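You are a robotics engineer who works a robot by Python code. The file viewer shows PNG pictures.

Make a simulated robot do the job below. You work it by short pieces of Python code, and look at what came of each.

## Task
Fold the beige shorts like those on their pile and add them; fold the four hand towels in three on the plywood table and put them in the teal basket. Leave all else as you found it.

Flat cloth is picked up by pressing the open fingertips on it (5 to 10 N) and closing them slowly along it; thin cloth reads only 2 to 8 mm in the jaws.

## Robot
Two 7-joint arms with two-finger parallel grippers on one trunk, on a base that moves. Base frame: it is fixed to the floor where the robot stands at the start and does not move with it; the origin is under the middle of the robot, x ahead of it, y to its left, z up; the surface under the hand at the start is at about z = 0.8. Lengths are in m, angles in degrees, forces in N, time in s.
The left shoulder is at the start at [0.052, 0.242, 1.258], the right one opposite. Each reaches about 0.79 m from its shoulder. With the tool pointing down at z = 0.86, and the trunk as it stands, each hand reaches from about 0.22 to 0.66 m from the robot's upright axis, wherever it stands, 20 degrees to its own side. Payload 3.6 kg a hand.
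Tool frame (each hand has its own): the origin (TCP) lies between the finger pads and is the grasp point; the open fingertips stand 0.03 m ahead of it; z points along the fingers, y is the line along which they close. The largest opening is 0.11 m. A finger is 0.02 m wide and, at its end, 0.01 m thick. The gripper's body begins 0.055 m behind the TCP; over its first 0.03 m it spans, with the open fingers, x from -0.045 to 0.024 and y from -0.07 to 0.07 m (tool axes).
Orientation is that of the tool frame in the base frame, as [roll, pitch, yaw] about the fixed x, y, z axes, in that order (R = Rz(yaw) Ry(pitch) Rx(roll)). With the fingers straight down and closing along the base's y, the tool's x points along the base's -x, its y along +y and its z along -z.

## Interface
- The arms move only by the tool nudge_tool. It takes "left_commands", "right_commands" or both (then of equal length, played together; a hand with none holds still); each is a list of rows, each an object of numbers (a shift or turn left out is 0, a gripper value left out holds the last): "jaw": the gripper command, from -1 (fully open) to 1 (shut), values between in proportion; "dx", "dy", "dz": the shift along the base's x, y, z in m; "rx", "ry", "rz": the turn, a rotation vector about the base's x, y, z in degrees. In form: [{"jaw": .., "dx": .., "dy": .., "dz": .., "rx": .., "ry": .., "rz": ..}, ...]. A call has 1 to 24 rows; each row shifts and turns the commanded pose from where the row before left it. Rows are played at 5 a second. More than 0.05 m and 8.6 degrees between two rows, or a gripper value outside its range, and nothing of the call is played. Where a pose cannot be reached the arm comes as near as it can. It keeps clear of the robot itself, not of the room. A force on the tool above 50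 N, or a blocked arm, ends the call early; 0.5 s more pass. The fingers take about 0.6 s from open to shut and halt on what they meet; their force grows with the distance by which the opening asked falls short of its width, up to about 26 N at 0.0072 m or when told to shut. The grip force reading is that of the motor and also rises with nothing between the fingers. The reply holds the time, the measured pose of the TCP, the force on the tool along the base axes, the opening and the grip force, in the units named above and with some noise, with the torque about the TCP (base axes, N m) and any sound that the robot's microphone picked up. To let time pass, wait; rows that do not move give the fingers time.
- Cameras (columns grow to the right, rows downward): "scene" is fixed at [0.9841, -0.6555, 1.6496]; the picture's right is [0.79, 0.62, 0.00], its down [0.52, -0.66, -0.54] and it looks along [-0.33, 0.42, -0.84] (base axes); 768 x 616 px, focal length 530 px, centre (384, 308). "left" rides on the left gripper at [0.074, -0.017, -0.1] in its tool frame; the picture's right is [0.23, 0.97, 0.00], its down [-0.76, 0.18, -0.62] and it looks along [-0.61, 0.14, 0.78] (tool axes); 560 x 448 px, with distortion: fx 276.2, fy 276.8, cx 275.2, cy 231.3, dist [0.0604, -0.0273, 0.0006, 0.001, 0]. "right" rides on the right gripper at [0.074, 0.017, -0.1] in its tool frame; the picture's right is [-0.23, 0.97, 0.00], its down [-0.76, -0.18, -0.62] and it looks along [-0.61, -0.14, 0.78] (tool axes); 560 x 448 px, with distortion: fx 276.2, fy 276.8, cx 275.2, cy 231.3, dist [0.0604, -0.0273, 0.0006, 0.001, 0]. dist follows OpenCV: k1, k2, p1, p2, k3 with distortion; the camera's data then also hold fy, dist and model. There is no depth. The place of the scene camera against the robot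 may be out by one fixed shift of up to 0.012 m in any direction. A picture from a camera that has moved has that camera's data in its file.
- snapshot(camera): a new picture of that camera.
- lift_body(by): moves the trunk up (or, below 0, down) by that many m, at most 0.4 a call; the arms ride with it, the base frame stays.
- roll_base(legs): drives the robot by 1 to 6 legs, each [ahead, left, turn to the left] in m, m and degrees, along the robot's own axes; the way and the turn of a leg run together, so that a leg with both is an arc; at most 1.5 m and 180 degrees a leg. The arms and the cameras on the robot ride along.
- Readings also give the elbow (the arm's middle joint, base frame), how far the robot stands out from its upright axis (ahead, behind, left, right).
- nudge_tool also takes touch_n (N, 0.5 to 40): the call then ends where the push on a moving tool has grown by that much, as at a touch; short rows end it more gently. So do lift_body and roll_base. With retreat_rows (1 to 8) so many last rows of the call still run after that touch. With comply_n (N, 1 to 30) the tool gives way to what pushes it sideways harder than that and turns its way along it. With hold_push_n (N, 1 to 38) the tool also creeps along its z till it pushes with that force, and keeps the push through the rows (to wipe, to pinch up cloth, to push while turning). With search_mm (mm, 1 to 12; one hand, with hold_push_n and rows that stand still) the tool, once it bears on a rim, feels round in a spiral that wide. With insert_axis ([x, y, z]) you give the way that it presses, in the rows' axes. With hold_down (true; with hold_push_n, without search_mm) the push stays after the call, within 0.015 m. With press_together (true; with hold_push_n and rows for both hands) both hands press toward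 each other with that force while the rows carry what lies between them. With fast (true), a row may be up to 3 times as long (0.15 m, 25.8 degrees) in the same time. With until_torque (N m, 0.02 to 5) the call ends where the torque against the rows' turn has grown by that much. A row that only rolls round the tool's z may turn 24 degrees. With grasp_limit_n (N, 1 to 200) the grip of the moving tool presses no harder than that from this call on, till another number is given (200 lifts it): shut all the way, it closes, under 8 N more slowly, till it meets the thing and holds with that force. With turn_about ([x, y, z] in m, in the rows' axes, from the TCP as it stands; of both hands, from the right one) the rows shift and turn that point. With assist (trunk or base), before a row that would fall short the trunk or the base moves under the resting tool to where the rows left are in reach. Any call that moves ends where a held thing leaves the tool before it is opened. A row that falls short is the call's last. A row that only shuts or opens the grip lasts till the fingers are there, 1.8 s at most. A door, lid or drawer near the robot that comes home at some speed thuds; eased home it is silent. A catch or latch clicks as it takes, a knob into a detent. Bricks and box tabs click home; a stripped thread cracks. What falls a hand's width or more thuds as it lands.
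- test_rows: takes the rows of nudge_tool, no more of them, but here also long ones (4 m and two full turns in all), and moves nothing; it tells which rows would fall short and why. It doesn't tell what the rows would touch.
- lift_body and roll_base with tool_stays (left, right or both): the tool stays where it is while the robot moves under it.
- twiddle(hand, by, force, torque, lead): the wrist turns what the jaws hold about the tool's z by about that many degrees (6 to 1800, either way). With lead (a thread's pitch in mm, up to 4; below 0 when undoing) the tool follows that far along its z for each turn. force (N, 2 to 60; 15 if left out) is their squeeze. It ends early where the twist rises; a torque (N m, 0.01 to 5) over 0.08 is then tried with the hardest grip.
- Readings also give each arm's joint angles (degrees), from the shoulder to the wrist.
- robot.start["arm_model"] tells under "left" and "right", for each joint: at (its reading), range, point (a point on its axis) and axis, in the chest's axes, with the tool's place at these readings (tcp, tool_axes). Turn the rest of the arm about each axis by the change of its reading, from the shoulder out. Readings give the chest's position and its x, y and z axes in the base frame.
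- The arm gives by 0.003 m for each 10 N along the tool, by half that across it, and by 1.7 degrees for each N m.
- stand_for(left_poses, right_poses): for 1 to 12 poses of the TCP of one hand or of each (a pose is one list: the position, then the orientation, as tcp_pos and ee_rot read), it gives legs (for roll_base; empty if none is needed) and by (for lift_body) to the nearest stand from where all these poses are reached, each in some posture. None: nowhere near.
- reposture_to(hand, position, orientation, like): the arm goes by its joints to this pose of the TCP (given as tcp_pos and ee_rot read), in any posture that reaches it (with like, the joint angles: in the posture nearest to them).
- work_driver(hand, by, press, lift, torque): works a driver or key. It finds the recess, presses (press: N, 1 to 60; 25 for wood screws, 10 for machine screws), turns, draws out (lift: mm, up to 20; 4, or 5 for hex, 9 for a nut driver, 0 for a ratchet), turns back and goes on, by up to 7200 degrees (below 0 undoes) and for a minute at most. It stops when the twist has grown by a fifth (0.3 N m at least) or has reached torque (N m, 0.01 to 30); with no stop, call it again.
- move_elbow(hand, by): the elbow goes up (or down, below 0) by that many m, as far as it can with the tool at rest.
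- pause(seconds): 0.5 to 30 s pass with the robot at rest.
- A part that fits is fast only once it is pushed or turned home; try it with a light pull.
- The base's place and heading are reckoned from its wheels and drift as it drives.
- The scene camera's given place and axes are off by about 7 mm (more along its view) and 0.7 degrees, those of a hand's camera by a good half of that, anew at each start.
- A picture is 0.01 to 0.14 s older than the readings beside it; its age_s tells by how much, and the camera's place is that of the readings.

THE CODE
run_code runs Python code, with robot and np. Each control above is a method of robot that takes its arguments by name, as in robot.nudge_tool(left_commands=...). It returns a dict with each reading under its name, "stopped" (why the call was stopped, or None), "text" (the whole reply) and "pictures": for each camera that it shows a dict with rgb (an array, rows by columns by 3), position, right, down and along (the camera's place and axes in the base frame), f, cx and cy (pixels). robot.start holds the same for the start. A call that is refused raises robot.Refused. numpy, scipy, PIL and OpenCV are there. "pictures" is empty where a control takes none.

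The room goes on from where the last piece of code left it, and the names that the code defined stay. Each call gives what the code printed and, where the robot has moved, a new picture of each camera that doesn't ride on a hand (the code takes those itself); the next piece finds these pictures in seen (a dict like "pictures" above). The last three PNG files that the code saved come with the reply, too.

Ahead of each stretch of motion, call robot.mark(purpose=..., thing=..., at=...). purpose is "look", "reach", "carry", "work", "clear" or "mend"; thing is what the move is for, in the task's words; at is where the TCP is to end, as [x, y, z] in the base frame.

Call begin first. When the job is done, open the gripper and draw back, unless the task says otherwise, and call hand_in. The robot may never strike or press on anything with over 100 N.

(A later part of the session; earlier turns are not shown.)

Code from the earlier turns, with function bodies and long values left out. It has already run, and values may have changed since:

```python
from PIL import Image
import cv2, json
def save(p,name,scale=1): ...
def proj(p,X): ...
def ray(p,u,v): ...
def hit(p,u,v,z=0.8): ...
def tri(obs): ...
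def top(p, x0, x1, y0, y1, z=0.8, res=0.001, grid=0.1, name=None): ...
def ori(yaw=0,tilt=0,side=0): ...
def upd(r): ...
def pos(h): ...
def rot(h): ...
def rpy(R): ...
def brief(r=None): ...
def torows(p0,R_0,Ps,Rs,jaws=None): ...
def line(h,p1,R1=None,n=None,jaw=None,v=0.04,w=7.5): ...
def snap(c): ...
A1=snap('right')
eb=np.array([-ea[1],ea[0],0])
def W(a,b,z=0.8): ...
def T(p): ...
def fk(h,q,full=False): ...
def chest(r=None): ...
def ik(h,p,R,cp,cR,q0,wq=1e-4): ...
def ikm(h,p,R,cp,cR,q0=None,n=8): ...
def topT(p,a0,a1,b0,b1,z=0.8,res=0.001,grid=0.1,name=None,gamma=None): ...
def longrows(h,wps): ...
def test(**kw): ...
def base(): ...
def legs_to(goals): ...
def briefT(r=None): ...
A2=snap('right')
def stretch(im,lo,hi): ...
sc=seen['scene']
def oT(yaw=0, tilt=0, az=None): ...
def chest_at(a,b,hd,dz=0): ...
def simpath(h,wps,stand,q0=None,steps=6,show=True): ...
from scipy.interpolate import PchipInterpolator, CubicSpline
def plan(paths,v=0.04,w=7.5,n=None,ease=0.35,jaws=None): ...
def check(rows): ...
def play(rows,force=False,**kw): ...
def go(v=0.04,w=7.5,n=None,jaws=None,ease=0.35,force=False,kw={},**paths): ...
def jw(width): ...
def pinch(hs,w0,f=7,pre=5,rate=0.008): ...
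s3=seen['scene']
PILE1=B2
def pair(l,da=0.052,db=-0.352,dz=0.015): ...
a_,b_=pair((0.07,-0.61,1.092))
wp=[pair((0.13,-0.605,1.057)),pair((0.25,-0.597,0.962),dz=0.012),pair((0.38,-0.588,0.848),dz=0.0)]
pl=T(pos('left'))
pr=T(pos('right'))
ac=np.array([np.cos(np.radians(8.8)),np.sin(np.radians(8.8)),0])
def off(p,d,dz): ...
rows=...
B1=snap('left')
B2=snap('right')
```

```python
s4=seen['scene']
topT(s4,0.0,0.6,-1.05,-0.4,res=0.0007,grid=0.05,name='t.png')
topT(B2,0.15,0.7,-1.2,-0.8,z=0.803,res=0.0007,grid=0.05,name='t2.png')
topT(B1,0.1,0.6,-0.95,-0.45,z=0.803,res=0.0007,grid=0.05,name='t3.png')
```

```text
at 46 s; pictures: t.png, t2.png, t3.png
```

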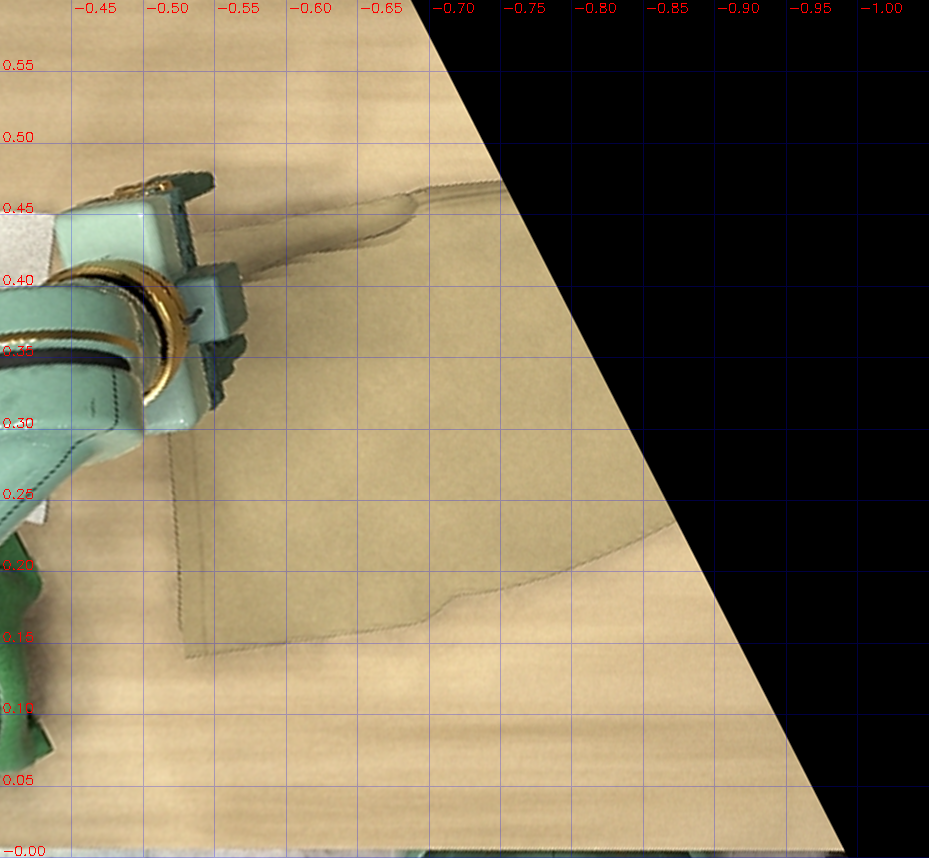

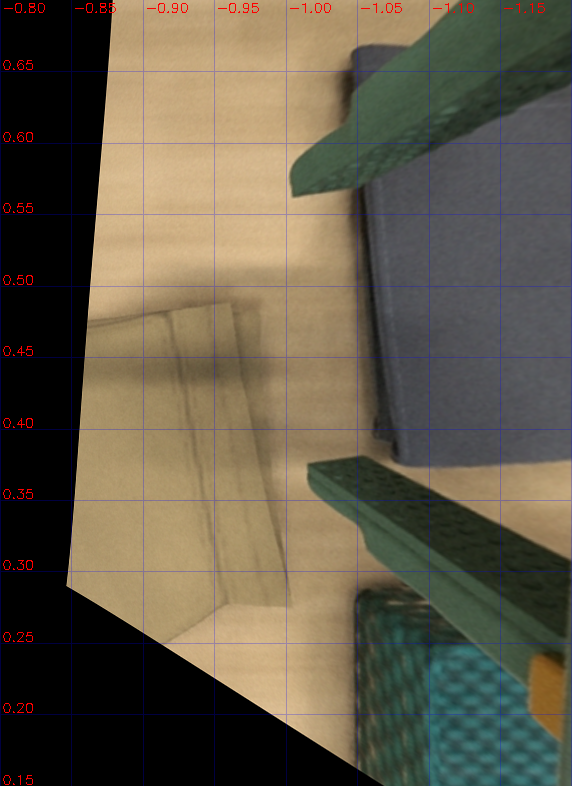

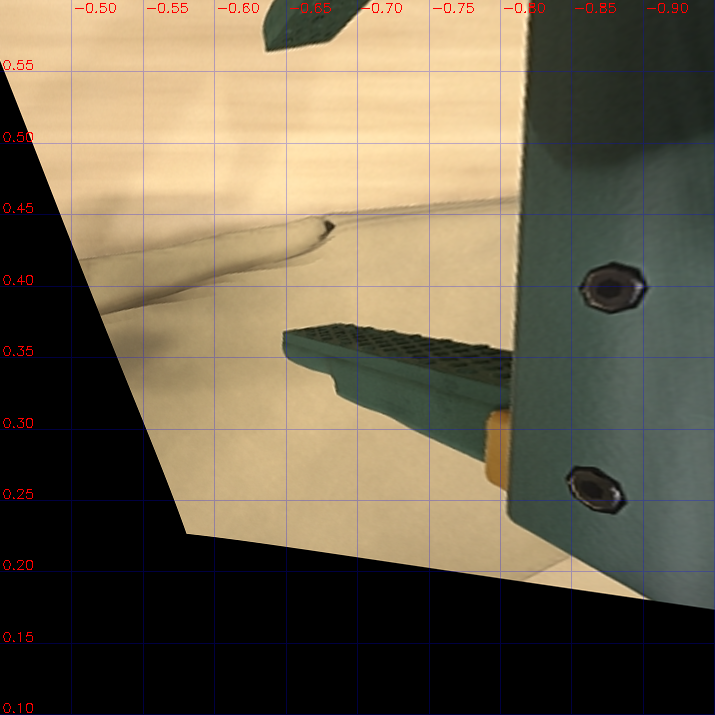

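```python
FL=np.array([0.417,-0.728]); FR=np.array([0.224,-0.7545])
st1=(-0.21,-0.80,-14,-0.08)
ql=simpath('left',[(W(*FL,0.93),oT(-172.2)),(W(*FL,0.83),oT(-172.2)),(W(*FL,1.09),oT(-172.2)),(W(0.30,-0.72,1.12),oT(-125)),(W(0.32,-0.74,1.12),oT(-88,30))],st1,steps=8)
qr=simpath('right',[(W(*FR,0.93),oT(-172.2)),(W(*FR,0.83),oT(-172.2)),(W(*FR,1.09),oT(-172.2)),(W(0.2,-0.88,1.12),oT(-125)),(W(0.32,-0.935,1.12),oT(-88,30))],st1,steps=8)
for st2 in [(-0.16,-0.96,-14,0.0),(-0.16,-0.96,-8,0.0),(-0.18,-0.96,-10,-0.08)]:
    print(st2)
    simpath('left',[(W(0.45,-1.08,1.13),oT(-86,50)),(W(0.585,-1.082,1.10),oT(-86,65)),(W(0.58,-1.082,1.06),oT(-86,65)),(W(0.5,-1.088,0.96),oT(-86,45)),(W(0.40,-1.095,0.875),oT(-86,30))],st2,q0=ql[-1][0])
    simpath('right',[(W(0.46,-1.275,1.13),oT(-86,50)),(W(0.598,-1.277,1.10),oT(-86,65)),(W(0.593,-1.277,1.06),oT(-86,65)),(W(0.513,-1.283,0.96),oT(-86,45)),(W(0.413,-1.29,0.875),oT(-86,30))],st2,q0=qr[-1][0])
print('bench leg foot',T(hit(PILE1,125/2,255/2,0)))
print(tri([(A1,160/2,82/2),(sc,52,604)]))
print('panel',T(hit(A2,247/2,213/2,0.8)),T(hit(A2,645/2,348/2,0.8)), T(tri([(A2,645/2,348/2),(A1,665/2,552/2)])[0]))
print('basket rim',T(tri([(A2,400/2,266/2),(A1,497/2,564/2)])[0]),T(tri([(PILE1,160/2,382/2),(A1,388/2,470/2)])[0]))
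```

```text
left [ 0.42 -0.73  0.93] err 0.000/0.000 [  80.   26.  -72.   62.  111. -115.  -87.] elb [ 0.2  -0.54  1.11] wr [ 0.42 -0.73  1.12]
left [ 0.42 -0.73  0.83] err 0.000/0.000 [ 74.  23. -78.  53. 102. -97. -99.] elb [ 0.19 -0.55  1.08] wr [ 0.42 -0.73  1.02]
left [ 0.42 -0.73  1.09] err 0.000/0.000 [ 101.   26.  -81.   59.  136. -130.  -78.] elb [ 0.21 -0.54  1.21] wr [ 0.42 -0.73  1.28]
left [ 0.3  -0.72  1.12] err 0.000/0.000 [ 118.   40.  -98.   96.  147. -117.  -16.] elb [ 0.17 -0.46  1.27] wr [ 0.3  -0.72  1.31]
left [ 0.32 -0.74  1.12] err 0.000/0.000 [ 122.   41. -102.  113.  112. -102.   29.] elb [ 0.17 -0.46  1.29] wr [ 0.23 -0.74  1.28]
right [ 0.22 -0.75  0.93] err 0.000/0.000 [  84.  -15.  -87.   67. -139.  111.   23.] elb [ 0.09 -1.01  1.12] wr [ 0.22 -0.75  1.12]
right [ 0.22 -0.75  0.83] err 0.000/0.000 [  73.  -17.  -92.   58. -142.  100.   24.] elb [ 0.07 -0.99  1.07] wr [ 0.22 -0.75  1.02]
right [ 0.22 -0.75  1.09] err 0.000/0.000 [ 104.  -16.  -80.   64. -129.  125.   16.] elb [ 0.09 -1.    1.23] wr [ 0.22 -0.75  1.28]
right [ 0.2  -0.88  1.12] err 0.000/0.000 [ 109.    8.  -83.   89. -119.  123.  -29.] elb [ 0.07 -1.13  1.26] wr [ 0.2  -0.88  1.31]
right [ 0.32 -0.94  1.12] err 0.000/0.000 [ 111.   15.  -92.   89. -129.   93.  -58.] elb [ 0.06 -1.17  1.26] wr [ 0.23 -0.94  1.28]
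(-0.16, -0.96, -14, 0.0)
left [ 0.45 -1.08  1.13] err 0.000/0.000 [ 106.    7. -106.   81.   80.  -93.   38.] elb [ 0.25 -0.8   1.31] wr [ 0.3  -1.08  1.25]
left [ 0.58 -1.08  1.1 ] err 0.000/0.000 [  94.   -4. -111.   40.   54.  -63.   21.] elb [ 0.23 -0.86  1.24] wr [ 0.41 -1.08  1.18]
left [ 0.58 -1.08  1.06] err 0.000/0.000 [  90.   -6. -113.   38.   50.  -61.   24.] elb [ 0.23 -0.87  1.22] wr [ 0.41 -1.08  1.14]
left [ 0.5  -1.09  0.96] err 0.000/0.000 [  85.   -2. -109.   50.   65.  -70.   23.] elb [ 0.23 -0.85  1.19] wr [ 0.37 -1.09  1.09]
left [ 0.4  -1.1   0.88] err 0.000/0.000 [  79.   -2. -110.   59.   73.  -75.   28.] elb [ 0.23 -0.84  1.16] wr [ 0.31 -1.09  1.04]
right [ 0.46 -1.27  1.13] err 0.000/0.000 [  95.   34.  -91.   83. -141.   59.  -62.] elb [ 0.06 -1.42  1.26] wr [ 0.31 -1.28  1.25]
right [ 0.6  -1.28  1.1 ] err 0.001/0.001 [  86.   -1.  -71.   13. -115.   23. -101.] elb [ 0.14 -1.25  1.22] wr [ 0.42 -1.28  1.18]
right [ 0.59 -1.28  1.06] err 0.003/0.003 [  82.   -2.  -69.   11. -114.   18. -103.] elb [ 0.14 -1.24  1.2 ] wr [ 0.42 -1.28  1.14]
right [ 0.51 -1.28  0.96] err 0.022/0.022 [  79.   -4.  -70.    3. -113.   39. -117.] elb [ 0.13 -1.23  1.18] wr [ 0.4  -1.29  1.1 ]
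right [ 0.41 -1.29  0.88] err 0.052/0.052 [  73.   -2.  -75.    3. -115.   56. -122.] elb [ 0.12 -1.24  1.15] wr [ 0.38 -1.3   1.04]
(-0.16, -0.96, -8, 0.0)
left [ 0.45 -1.08  1.13] err 0.000/0.000 [ 104.   -1. -104.   72.   78.  -89.   32.] elb [ 0.22 -0.81  1.3 ] wr [ 0.3  -1.08  1.25]
left [ 0.58 -1.08  1.1 ] err 0.005/0.005 [  89.  -22. -106.   12.   53.  -49.    2.] elb [ 0.18 -0.91  1.22] wr [ 0.41 -1.08  1.18]
left [ 0.58 -1.08  1.06] err 0.007/0.007 [ 83. -22. -95.  11.  36. -48.   5.] elb [ 0.17 -0.91  1.2 ] wr [ 0.4  -1.08  1.14]
left [ 0.5  -1.09  0.96] err 0.000/0.003 [ 76. -15. -87.  32.  48. -68.   6.] elb [ 0.18 -0.87  1.16] wr [ 0.37 -1.09  1.09]
left [ 0.4  -1.1   0.88] err 0.000/0.000 [ 66. -10. -86.  48.  56. -81.  14.] elb [ 0.18 -0.85  1.11] wr [ 0.31 -1.09  1.04]
right [ 0.46 -1.27  1.13] err 0.000/0.000 [  96.   44.  -92.   91. -144.   61.  -58.] elb [ 0.07 -1.43  1.26] wr [ 0.31 -1.28  1.25]
right [ 0.6  -1.28  1.1 ] err 0.000/0.000 [  86.   20.  -86.   44. -140.   29.  -61.] elb [ 0.14 -1.33  1.21] wr [ 0.43 -1.28  1.18]
right [ 0.59 -1.28  1.06] err 0.000/0.000 [  82.   19.  -85.   42. -145.   25.  -56.] elb [ 0.14 -1.32  1.19] wr [ 0.42 -1.28  1.14]
right [ 0.51 -1.28  0.96] err 0.000/0.000 [  79.   28.  -92.   58. -137.   41.  -63.] elb [ 0.11 -1.37  1.18] wr [ 0.38 -1.28  1.09]
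right [ 0.41 -1.29  0.88] err 0.000/0.000 [  74.   37.  -96.   73. -137.   50.  -62.] elb [ 0.08 -1.4   1.16] wr [ 0.32 -1.29  1.04]
(-0.18, -0.96, -10, -0.08)
left [ 0.45 -1.08  1.13] err 0.000/0.000 [ 111.    1. -101.   68.   86.  -91.   24.] elb [ 0.2  -0.81  1.26] wr [ 0.3  -1.08  1.25]
left [ 0.58 -1.08  1.1 ] err 0.007/0.007 [  97.  -20. -107.   11.   65.  -52.   -7.] elb [ 0.17 -0.91  1.18] wr [ 0.41 -1.08  1.18]
left [ 0.58 -1.08  1.06] err 0.005/0.007 [  93.  -20. -108.   11.   61.  -50.   -3.] elb [ 0.17 -0.91  1.16] wr [ 0.4  -1.08  1.14]
left [ 0.5  -1.09  0.96] err 0.000/0.000 [  91.   -9. -104.   40.   72.  -71.    9.] elb [ 0.2  -0.86  1.15] wr [ 0.37 -1.09  1.09]
left [ 0.4  -1.1   0.88] err 0.000/0.000 [  86.   -5. -104.   58.   81.  -81.   21.] elb [ 0.2  -0.84  1.12] wr [ 0.31 -1.09  1.04]
right [ 0.46 -1.27  1.13] err 0.000/0.000 [ 103.   36.  -89.   80. -134.   66.  -70.] elb [ 0.06 -1.41  1.22] wr [ 0.31 -1.28  1.25]
right [ 0.6  -1.28  1.1 ] err 0.000/0.000 [  93.    5.  -74.   18. -118.   32.  -97.] elb [ 0.14 -1.26  1.17] wr [ 0.43 -1.28  1.18]
right [ 0.59 -1.28  1.06] err 0.000/0.000 [  89.    9.  -77.   26. -124.   29.  -87.] elb [ 0.13 -1.28  1.15] wr [ 0.42 -1.28  1.14]
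right [ 0.51 -1.28  0.96] err 0.000/0.000 [  85.   24.  -86.   54. -131.   50.  -77.] elb [ 0.1  -1.35  1.13] wr [ 0.38 -1.28  1.09]
right [ 0.41 -1.29  0.88] err 0.000/0.000 [  80.   35.  -91.   74. -134.   61.  -73.] elb [ 0.06 -1.4   1.11] wr [ 0.32 -1.29  1.04]
bench leg foot [-0.60944901 -1.19120525  0.        ]
(array([ 0.17338966, -1.16865617, -0.05977296]), [array([ 3.6, -1.2]), array([-6.1, -0.3])])
panel [ 0.17346245 -1.4646121   0.8       ] [ 0.63637526 -1.42230629  0.8       ] [ 0.69303426 -1.42468094  0.79439909]
basket rim [ 0.29097105 -1.3921816   0.87398282] [ 0.01989536 -1.05239517  0.86683779]
at 46 s; pictures: none, as the robot has not moved
```

```python
ax0=W(-0.22+0.014,-0.78-0.012,0)
for uv in [(128,300),(137,360),(135,400),(120,440),(100,465),(50,497),(5,513),(187,425),(160,402)]:
    d=ray(s4,*uv);c=s4['position']; t=((ax0-c)[:2]@d[:2])/(d[:2]@d[:2]); X=c+t*d
    # point where ray crosses the robot's sagittal plane
    t2=((ax0-c)@eb)/(d@eb); Y=c+t2*d
    print(uv,'closest r %.3f z %.3f'%(np.linalg.norm((X-ax0)[:2]),X[2]),'r at z',[(z,round(float(np.linalg.norm((hit(s4,*uv,z)-ax0)[:2])),3)) for z in (0.8,0.85,0.9,1.0)])
def hitb(p,u,v,b):
    d=ray(p,u,v); t=(b-T(p['position'])[1])/(d@eb); return T(p['position']+t*d)
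print([hitb(A2,u/2,v/2,-1.42).round(3) for u,v in [(247,213),(133,630),(645,348),(672,575)]])
print([hitb(A1,u/2,v/2,-1.42).round(3) for u,v in [(405,565),(402,615)]])
```

```text
(128, 300) closest r 0.219 z 0.962 r at z [(0.8, 0.261), (0.85, 0.24), (0.9, 0.226), (1.0, 0.222)]
(137, 360) closest r 0.172 z 0.799 r at z [(0.8, 0.172), (0.85, 0.176), (0.9, 0.187), (1.0, 0.226)]
(135, 400) closest r 0.123 z 0.685 r at z [(0.8, 0.144), (0.85, 0.163), (0.9, 0.187), (1.0, 0.24)]
(120, 440) closest r 0.051 z 0.601 r at z [(0.8, 0.132), (0.85, 0.16), (0.9, 0.189), (1.0, 0.249)]
(100, 465) closest r 0.006 z 0.592 r at z [(0.8, 0.126), (0.85, 0.156), (0.9, 0.187), (1.0, 0.247)]
(50, 497) closest r 0.091 z 0.674 r at z [(0.8, 0.123), (0.85, 0.147), (0.9, 0.173), (1.0, 0.231)]
(5, 513) closest r 0.137 z 0.766 r at z [(0.8, 0.139), (0.85, 0.149), (0.9, 0.166), (1.0, 0.215)]
(187, 425) closest r 0.162 z 0.481 r at z [(0.8, 0.234), (0.85, 0.254), (0.9, 0.275), (1.0, 0.32)]
(160, 402) closest r 0.153 z 0.630 r at z [(0.8, 0.185), (0.85, 0.204), (0.9, 0.225), (1.0, 0.273)]
[array([ 0.175, -1.42 ,  0.852]), array([ 0.178, -1.42 ,  1.193]), array([ 0.634, -1.42 ,  0.803]), array([ 0.598, -1.42 ,  1.116])]
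[array([ 0.101, -1.42 ,  0.876]), array([ 0.101, -1.42 ,  0.976])]
at 46 s; pictures: none, as the robot has not moved
```

```python
def edge3(p,l1,q,l2):
    n=np.cross(ray(p,*l1[0]),ray(p,*l1[1])); out=[]
    for uv in l2:
        d=ray(q,*uv); t=((p['position']-q['position'])@n)/(d@n); out.append(T(q['position']+t*d).round(3))
    return out
print(edge3(A1,[(405/2,565/2),(402/2,615/2)],A2,[(247/2,213/2),(133/2,630/2)]))
print(edge3(A1,[(665/2,552/2),(666/2,578/2)],A2,[(645/2,348/2),(672/2,575/2)]))
print(T(A1['position']),T(A2['position']))
print('speaker top corner',tri([(A2,92/2,228/2),(A1,190/2,482/2)]))
```

```text
[array([ 0.161, -1.819,  0.386]), array([ 0.165, -1.88 ,  1.079])]
[array([ 1.024, -1.745,  0.38 ]), array([ 0.832, -1.632,  1.019])]
[-0.05721123 -0.32497675  1.2865    ] [ 0.18759797 -1.04911826  1.2856    ]
speaker top corner (array([ 0.56098358, -1.75326015,  0.53783502]), [array([-90.7, -36. ]), array([41.6,  3.9])])
at 46 s; pictures: none, as the robot has not moved
```

```python
robot.mark(purpose='reach',thing='the beige shorts',at=list(W(*FL,0.9)))
upd(robot.roll_base(legs=legs_to([(-0.205,-0.80,-12)]))); briefT()
go(left=[(W(*FL,0.905),oT(-172.2))],right=[(W(0.30,-0.90,0.96),oT(-135)),(W(*FR,0.905),oT(-172.2))][1:],jaws={'left':jw(0.08),'right':jw(0.08)}); briefT()
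B1=snap('left');B2=snap('right');save(B1,'l.png',2);save(B2,'r.png',2)
```

```text
t 47.7 stopped None baseT [-0.209 -0.799] -12.0 chestz 1.1786
  left [ 0.442  -0.7456  0.9793] [170.2, 1.6, 97.2] F [-0.4, -0.2, 0.1] w 0.0844 g 0.1 elb [ 0.22 -0.52  1.14] q [  91.   28.  -78.   72.  108. -107.   -5.]
  right [ 0.4052 -1.1004  0.9786] [169.9, 1.3, 97.0] F [-0.3, 0.5, 0.2] w 0.0842 g 0.0 elb [ 0.1  -1.19  1.18] q [ 100.   19.  -95.   56. -121.   94.  -89.]
t 50.7 stopped None baseT [-0.209 -0.799] -11.9 chestz 1.1787
  left [ 0.4169 -0.7291  0.9045] [180.0, 0.2, 19.0] F [0.4, -0.5, 0.1] w 0.0804 g 0.0 elb [ 0.21 -0.52  1.09] q [  80.   26.  -72.   68.  108. -113.  -85.]
  right [ 0.2236 -0.7551  0.9046] [180.0, 0.2, 19.1] F [-0.2, 0.1, 0.3] w 0.0802 g 0.1 elb [ 0.12 -1.02  1.1 ] q [  84.  -11.  -88.   75. -141.  111.   30.]
at 51 s; pictures: scene, l.png, r.png
```

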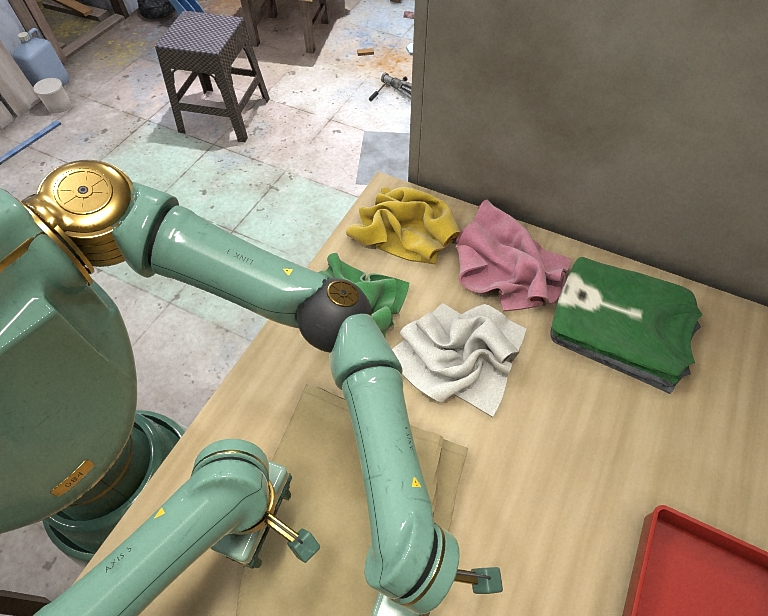

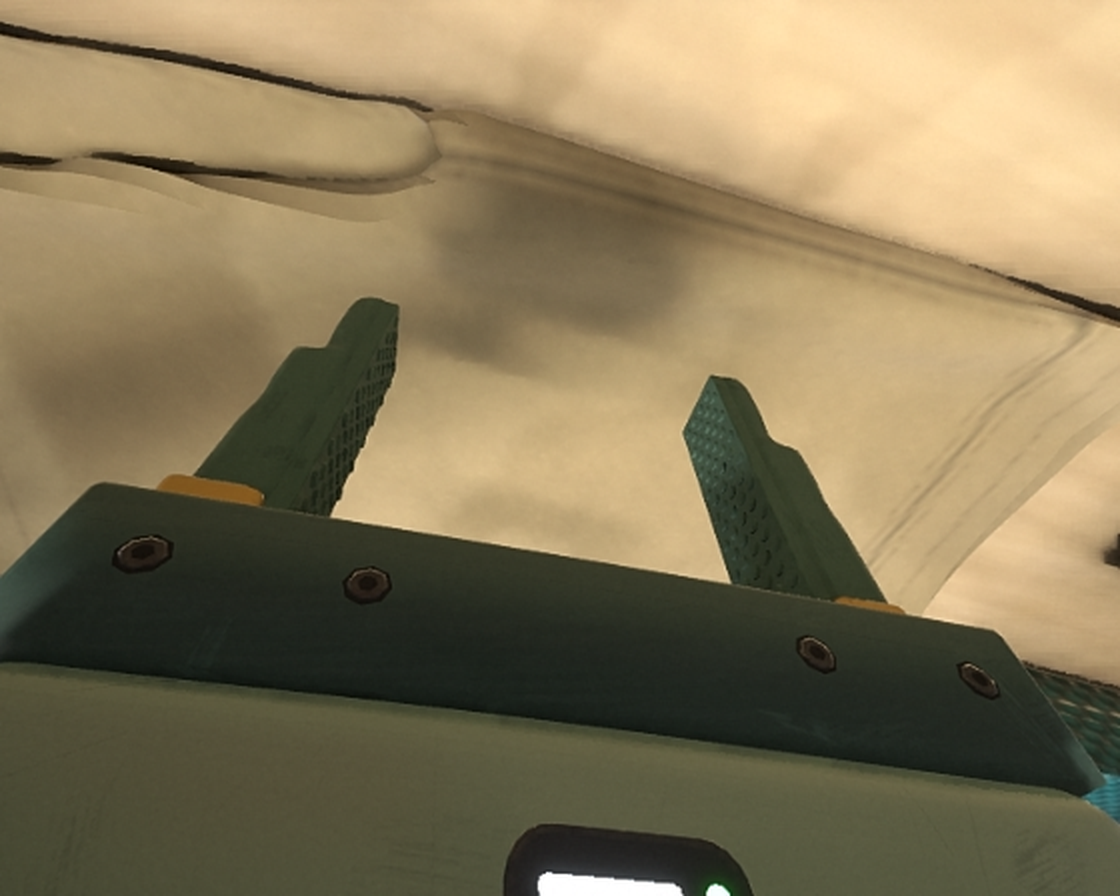

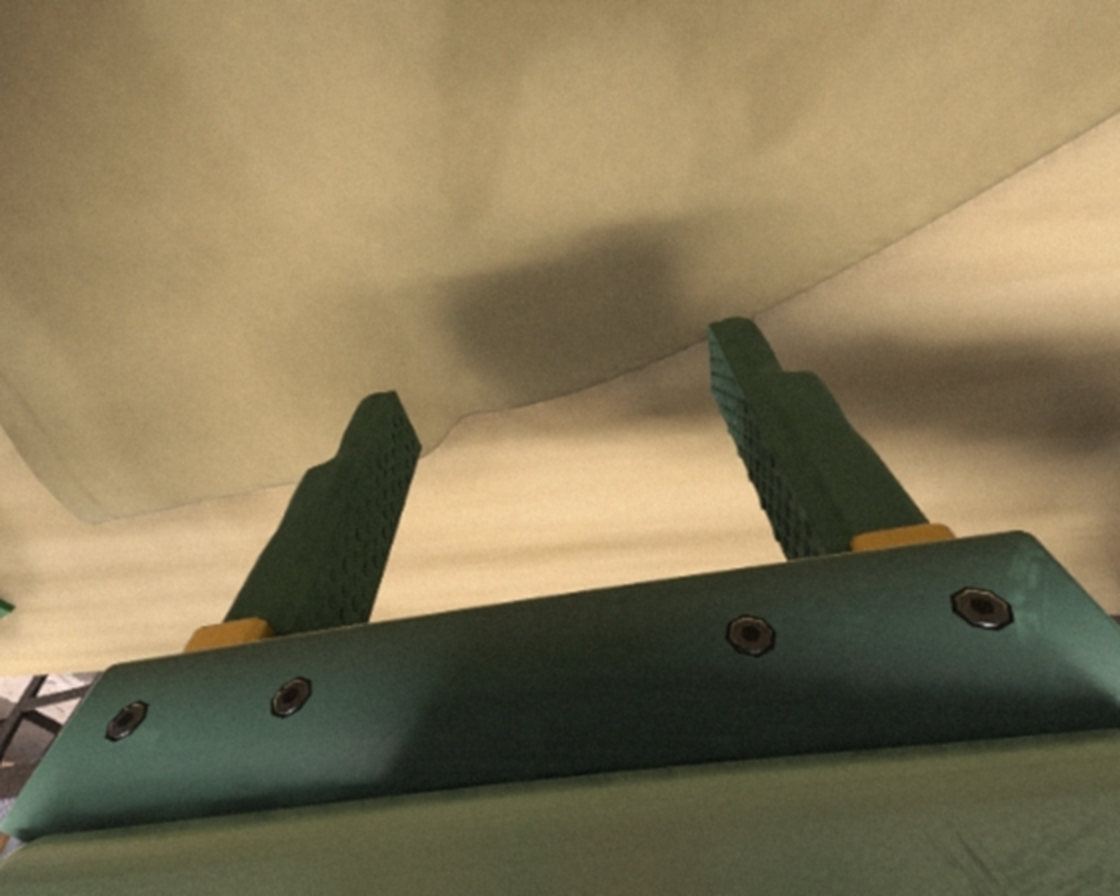

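```python
def markT(im,pts,a1,b1,res,name):
    for a,b in pts: cv2.circle(im,(int((b1-b)/res),int((a1-a)/res)),5,(255,0,0),2)
    Image.fromarray(im).save(name)
markT(topT(B1,0.2,0.55,-1.05,-0.45,z=0.805,res=0.0006,grid=0.05),[FL],0.55,-0.45,0.0006,'t.png')
markT(topT(B2,0.05,0.35,-1.05,-0.45,z=0.805,res=0.0006,grid=0.05),[FR],0.35,-0.45,0.0006,'t2.png')
topT(seen['scene'],0.05,0.55,-0.9,-0.4,z=0.805,res=0.0006,grid=0.05,name='t3.png');
```

```text
at 51 s; pictures: t.png, t2.png, t3.png
```

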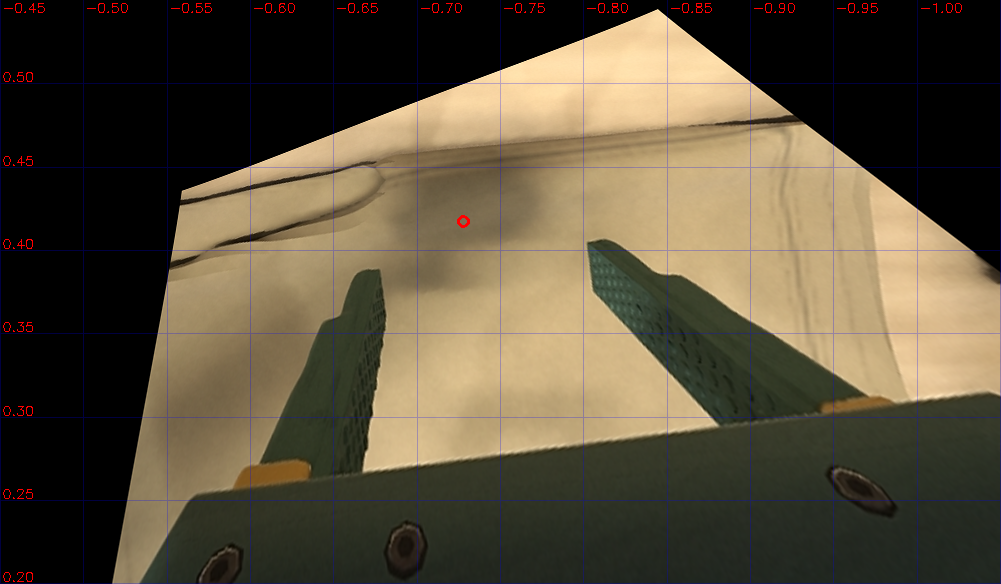

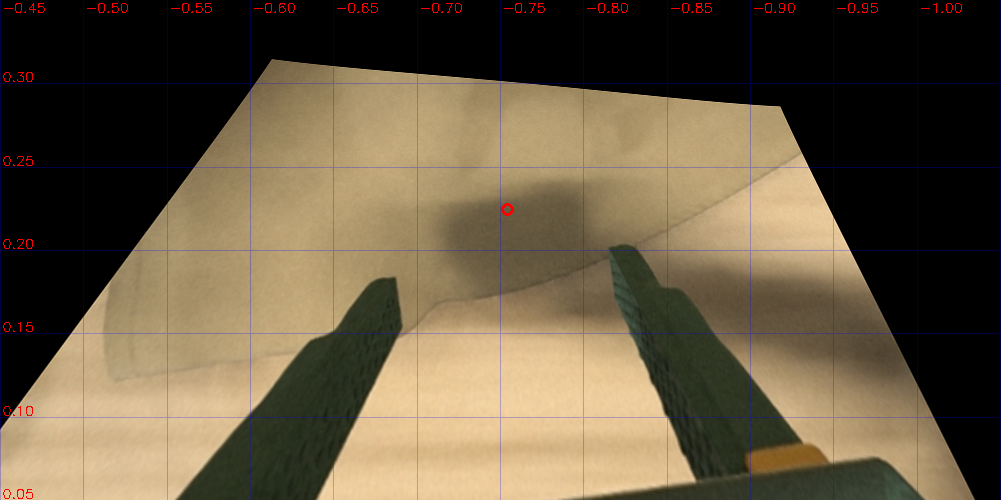

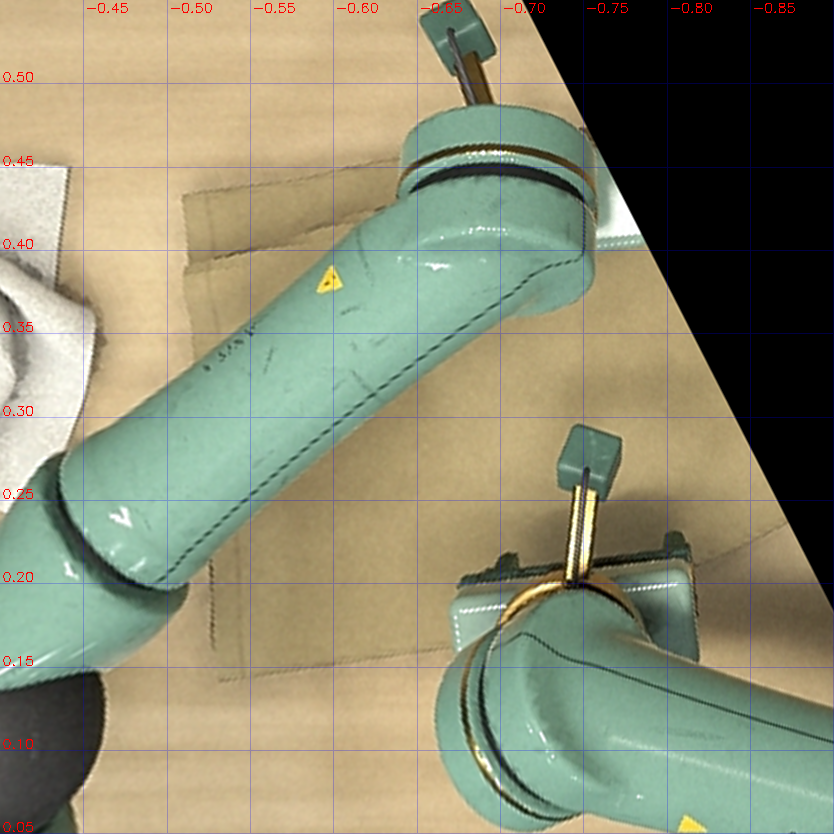

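```python
FL=np.array([0.419,-0.7275]); FR=np.array([0.219,-0.755])
go(v=0.025,left=[(W(*FL,0.845),oT(-172.2))],right=[(W(*FR,0.845),oT(-172.2))])
robot.mark(purpose='work',thing='the beige shorts',at=list(W(*FL,0.835)))
pinch(['left','right'],0.08,f=9,pre=6); briefT()
B1=snap('left');B2=snap('right');save(B1,'l.png',2);save(B2,'r.png',2)
```

```text
t 56.3 stopped None baseT [-0.209 -0.799] -11.9 chestz 1.1785
  left [ 0.4187 -0.7277  0.8352] [-179.8, -0.2, 19.0] F [-2.1, 1.4, 10.8] w 0.0104 g 25.0 elb [ 0.2  -0.54  1.06] q [  74.   23.  -71.   61.   98. -104.  -93.]
  right [ 0.219  -0.7545  0.8335] [179.9, -0.4, 19.0] F [0.9, -1.4, 10.2] w 0.0106 g 24.2 elb [ 0.11 -1.02  1.06] q [  77.  -12.  -94.   71. -142.  101.   33.]
at 56 s; pictures: scene, l.png, r.png
```

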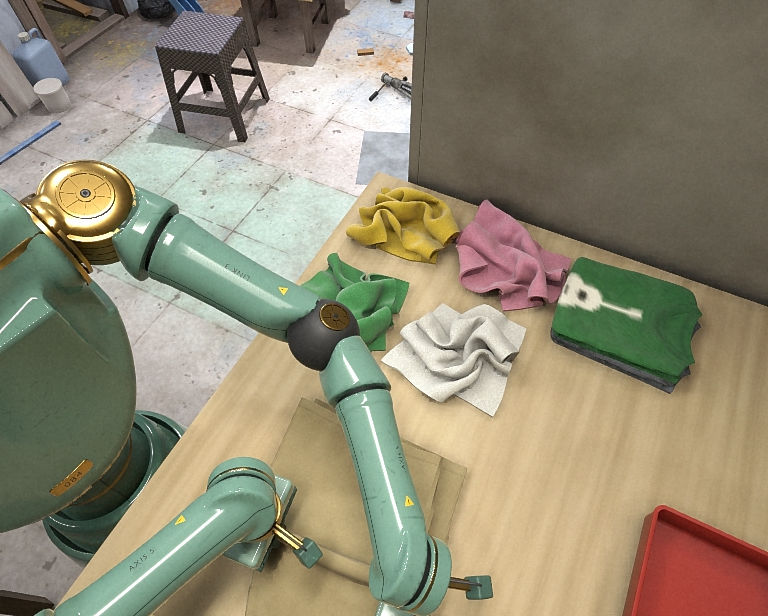

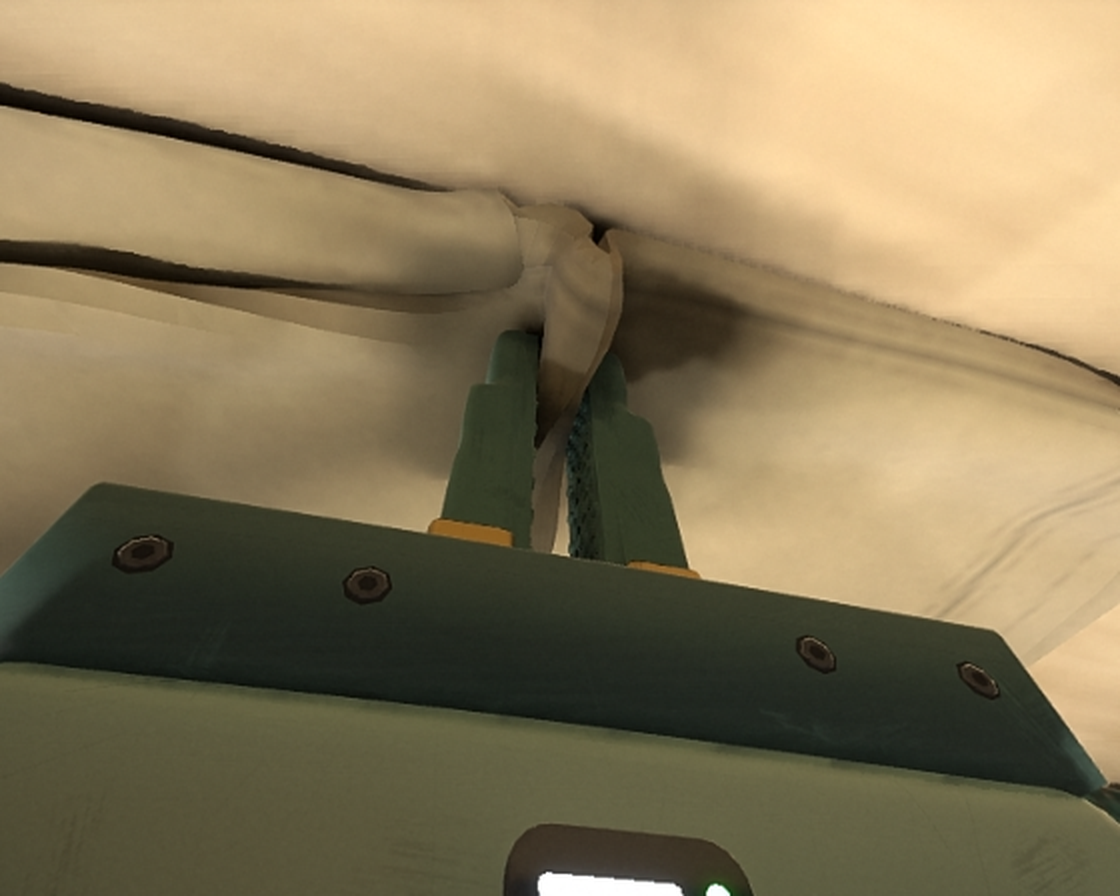

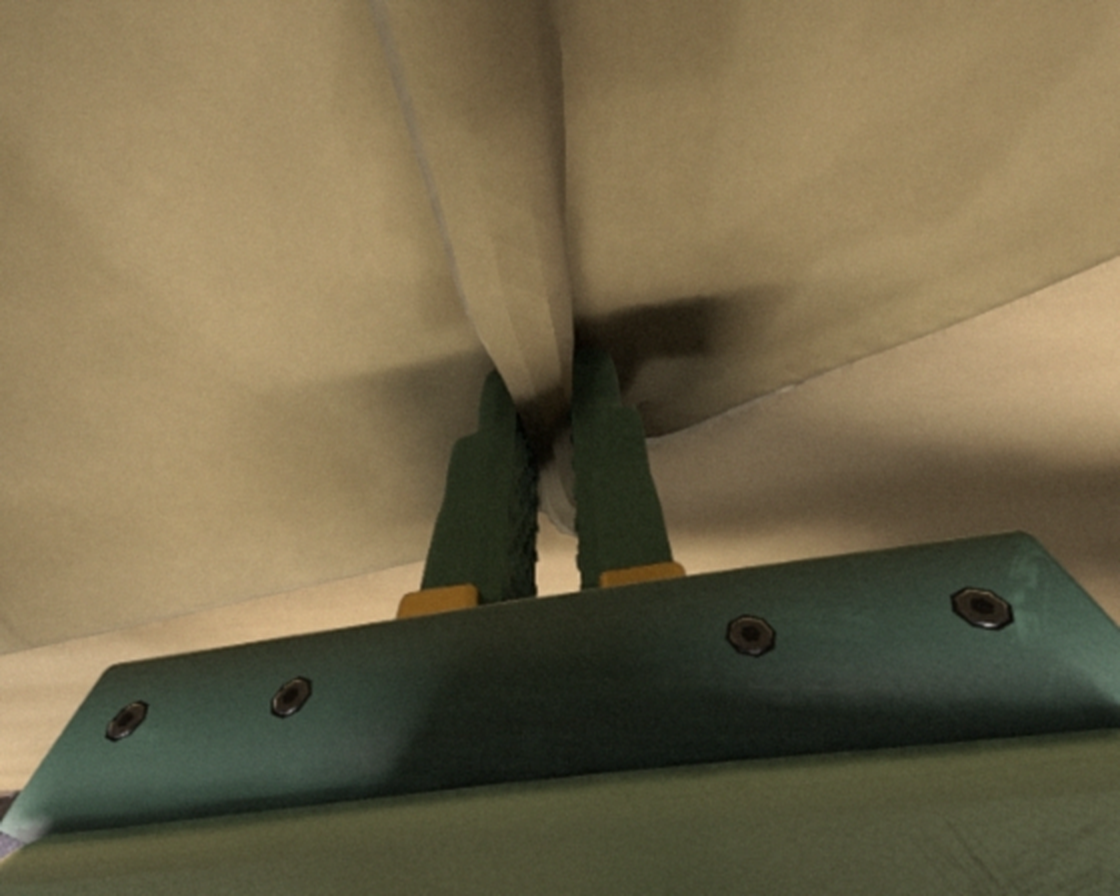

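```python
def pairpose(M,phi,d,tilt=0,yoff=-180):
    u=np.array([np.cos(np.radians(phi)),np.sin(np.radians(phi)),0]); M=np.array(M,float)
    R=oT(phi+yoff,tilt,az=phi-90)
    return (W(*(M+u*d/2)),R),(W(*(M-u*d/2)),R)
def pairpath(keys,yoff=-180,sub=4):
    # keys: rows of a,b,z,phi,d,tilt (first = present)
    keys=np.array(keys,float); s=np.arange(len(keys)); f=PchipInterpolator(s,keys)
    L=[];Rr=[]
    for x in np.linspace(0,len(keys)-1,(len(keys)-1)*sub+1)[1:]:
        k=f(x); l,r=pairpose(k[:3],k[3],k[4],k[5],yoff); L.append(l);Rr.append(r)
    return dict(left=L,right=Rr)
def pairnow(tilt=0):
    l=T(pos('left'));r=T(pos('right')); M=(l+r)/2; d=l-r
    return [*M,np.degrees(np.arctan2(d[1],d[0])),np.linalg.norm(d[:2]),tilt]
k0=pairnow(); print(k0); D=k0[4]
robot.mark(purpose='carry',thing='the beige shorts',at=list(W(0.47,-0.93,1.14)))
keys=[k0,[k0[0],k0[1],0.96,k0[3],D,0],[k0[0],k0[1]-0.01,1.09,k0[3]+5,D,0],[0.35,-0.85,1.13,55,D,12],[0.46,-1.03,1.14,94,D,48]]
rows=plan(pairpath(keys),v=0.028,w=6); print(len(rows['left']))
play(rows); briefT()
B1=snap('left');B2=snap('right');save(B1,'l.png',2);save(B2,'r.png',2)
```

```text
[np.float64(0.31887571192690084), np.float64(-0.741100765984702), np.float64(0.83435), np.float64(7.6485646537475755), np.float64(0.20150558304920485), 0]
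29
t 64.3 stopped None baseT [-0.209 -0.799] -11.9 chestz 1.1782
  left [ 0.4537 -0.9292  1.1347] [132.1, 0.0, 105.1] F [-0.9, -1.5, -1.6] w 0.008 g 25.5 elb [ 0.21 -0.67  1.24] q [ 111.    0.  -93.   63.   86. -100.   21.]
  right [ 0.4669 -1.13    1.1361] [132.0, 0.0, 105.0] F [-0.8, 0.4, -0.8] w 0.0099 g 22.2 elb [ 0.06 -1.24  1.21] q [ 106.   32.  -86.   70. -126.   66.  -79.]
at 65 s; pictures: scene, l.png, r.png
```

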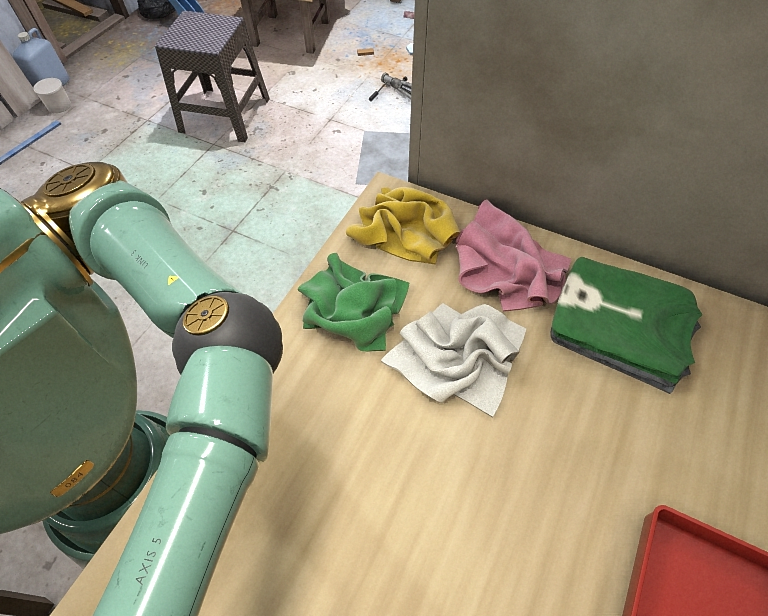

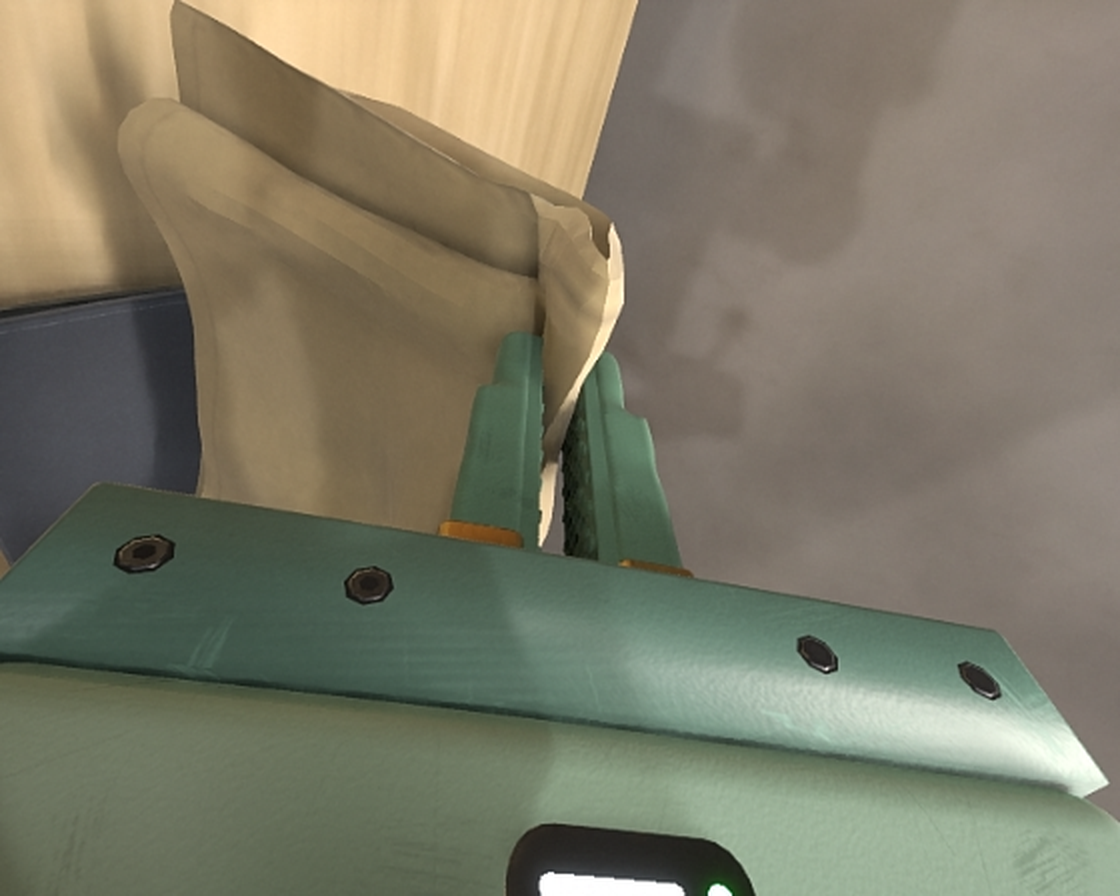

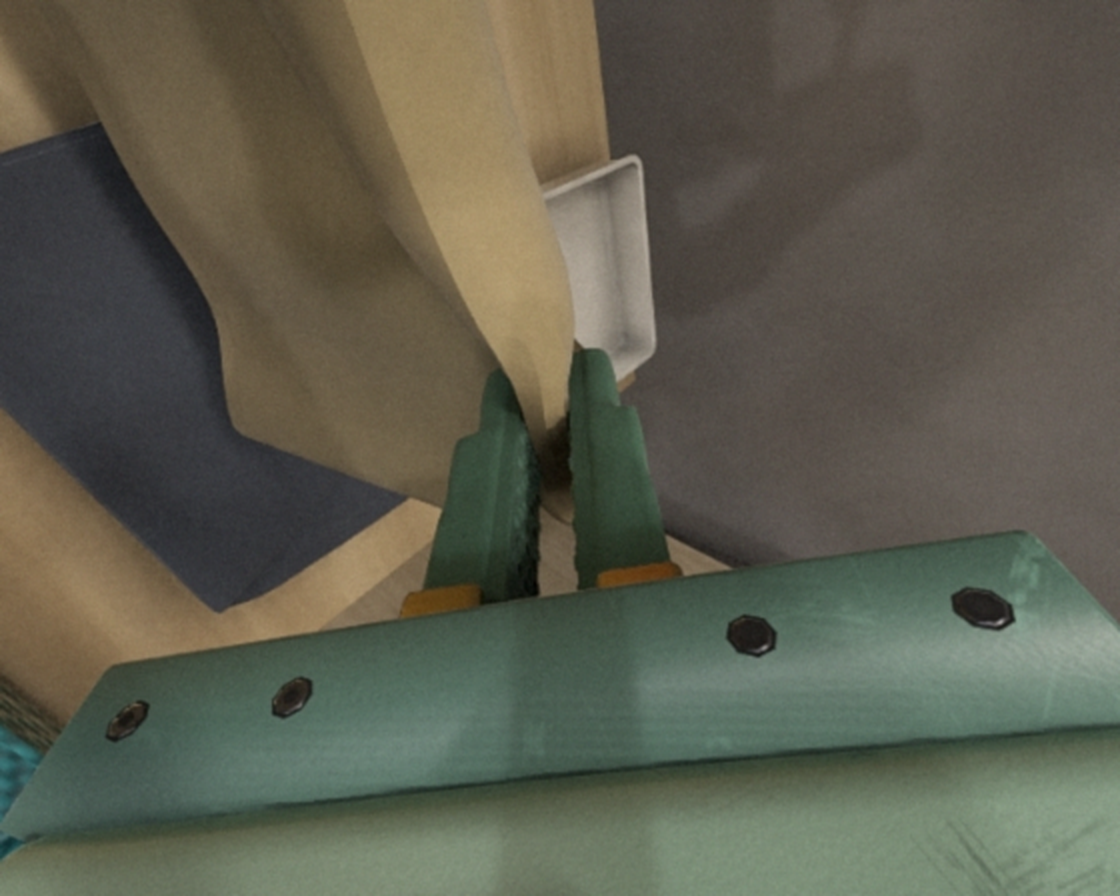

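```python
robot.mark(purpose='carry',thing='the beige shorts',at=list(W(0.50,-1.09,1.135)))
upd(robot.roll_base(legs=legs_to([(-0.168,-0.955,-11)]))); briefT()
B1=snap('left');B2=snap('right');save(B1,'l.png',2);save(B2,'r.png',2)
topT(B1,0.25,0.75,-1.45,-0.9,z=0.825,res=0.0007,grid=0.05,name='t.png');
```

```text
t 66.8 stopped None baseT [-0.171 -0.956] -10.8 chestz 1.1784
  left [ 0.4965 -1.0747  1.1346] [131.7, 0.0, 106.0] F [-0.6, -1.6, -1.9] w 0.008 g 25.7 elb [ 0.25 -0.82  1.24] q [ 111.    0.  -93.   63.   86. -100.   21.]
  right [ 0.5139 -1.2746  1.1366] [132.0, 0.0, 106.0] F [-0.6, 0.6, -0.9] w 0.0099 g 22.9 elb [ 0.11 -1.4   1.21] q [ 106.   32.  -86.   70. -126.   66.  -79.]
at 67 s; pictures: scene, l.png, r.png, t.png
```

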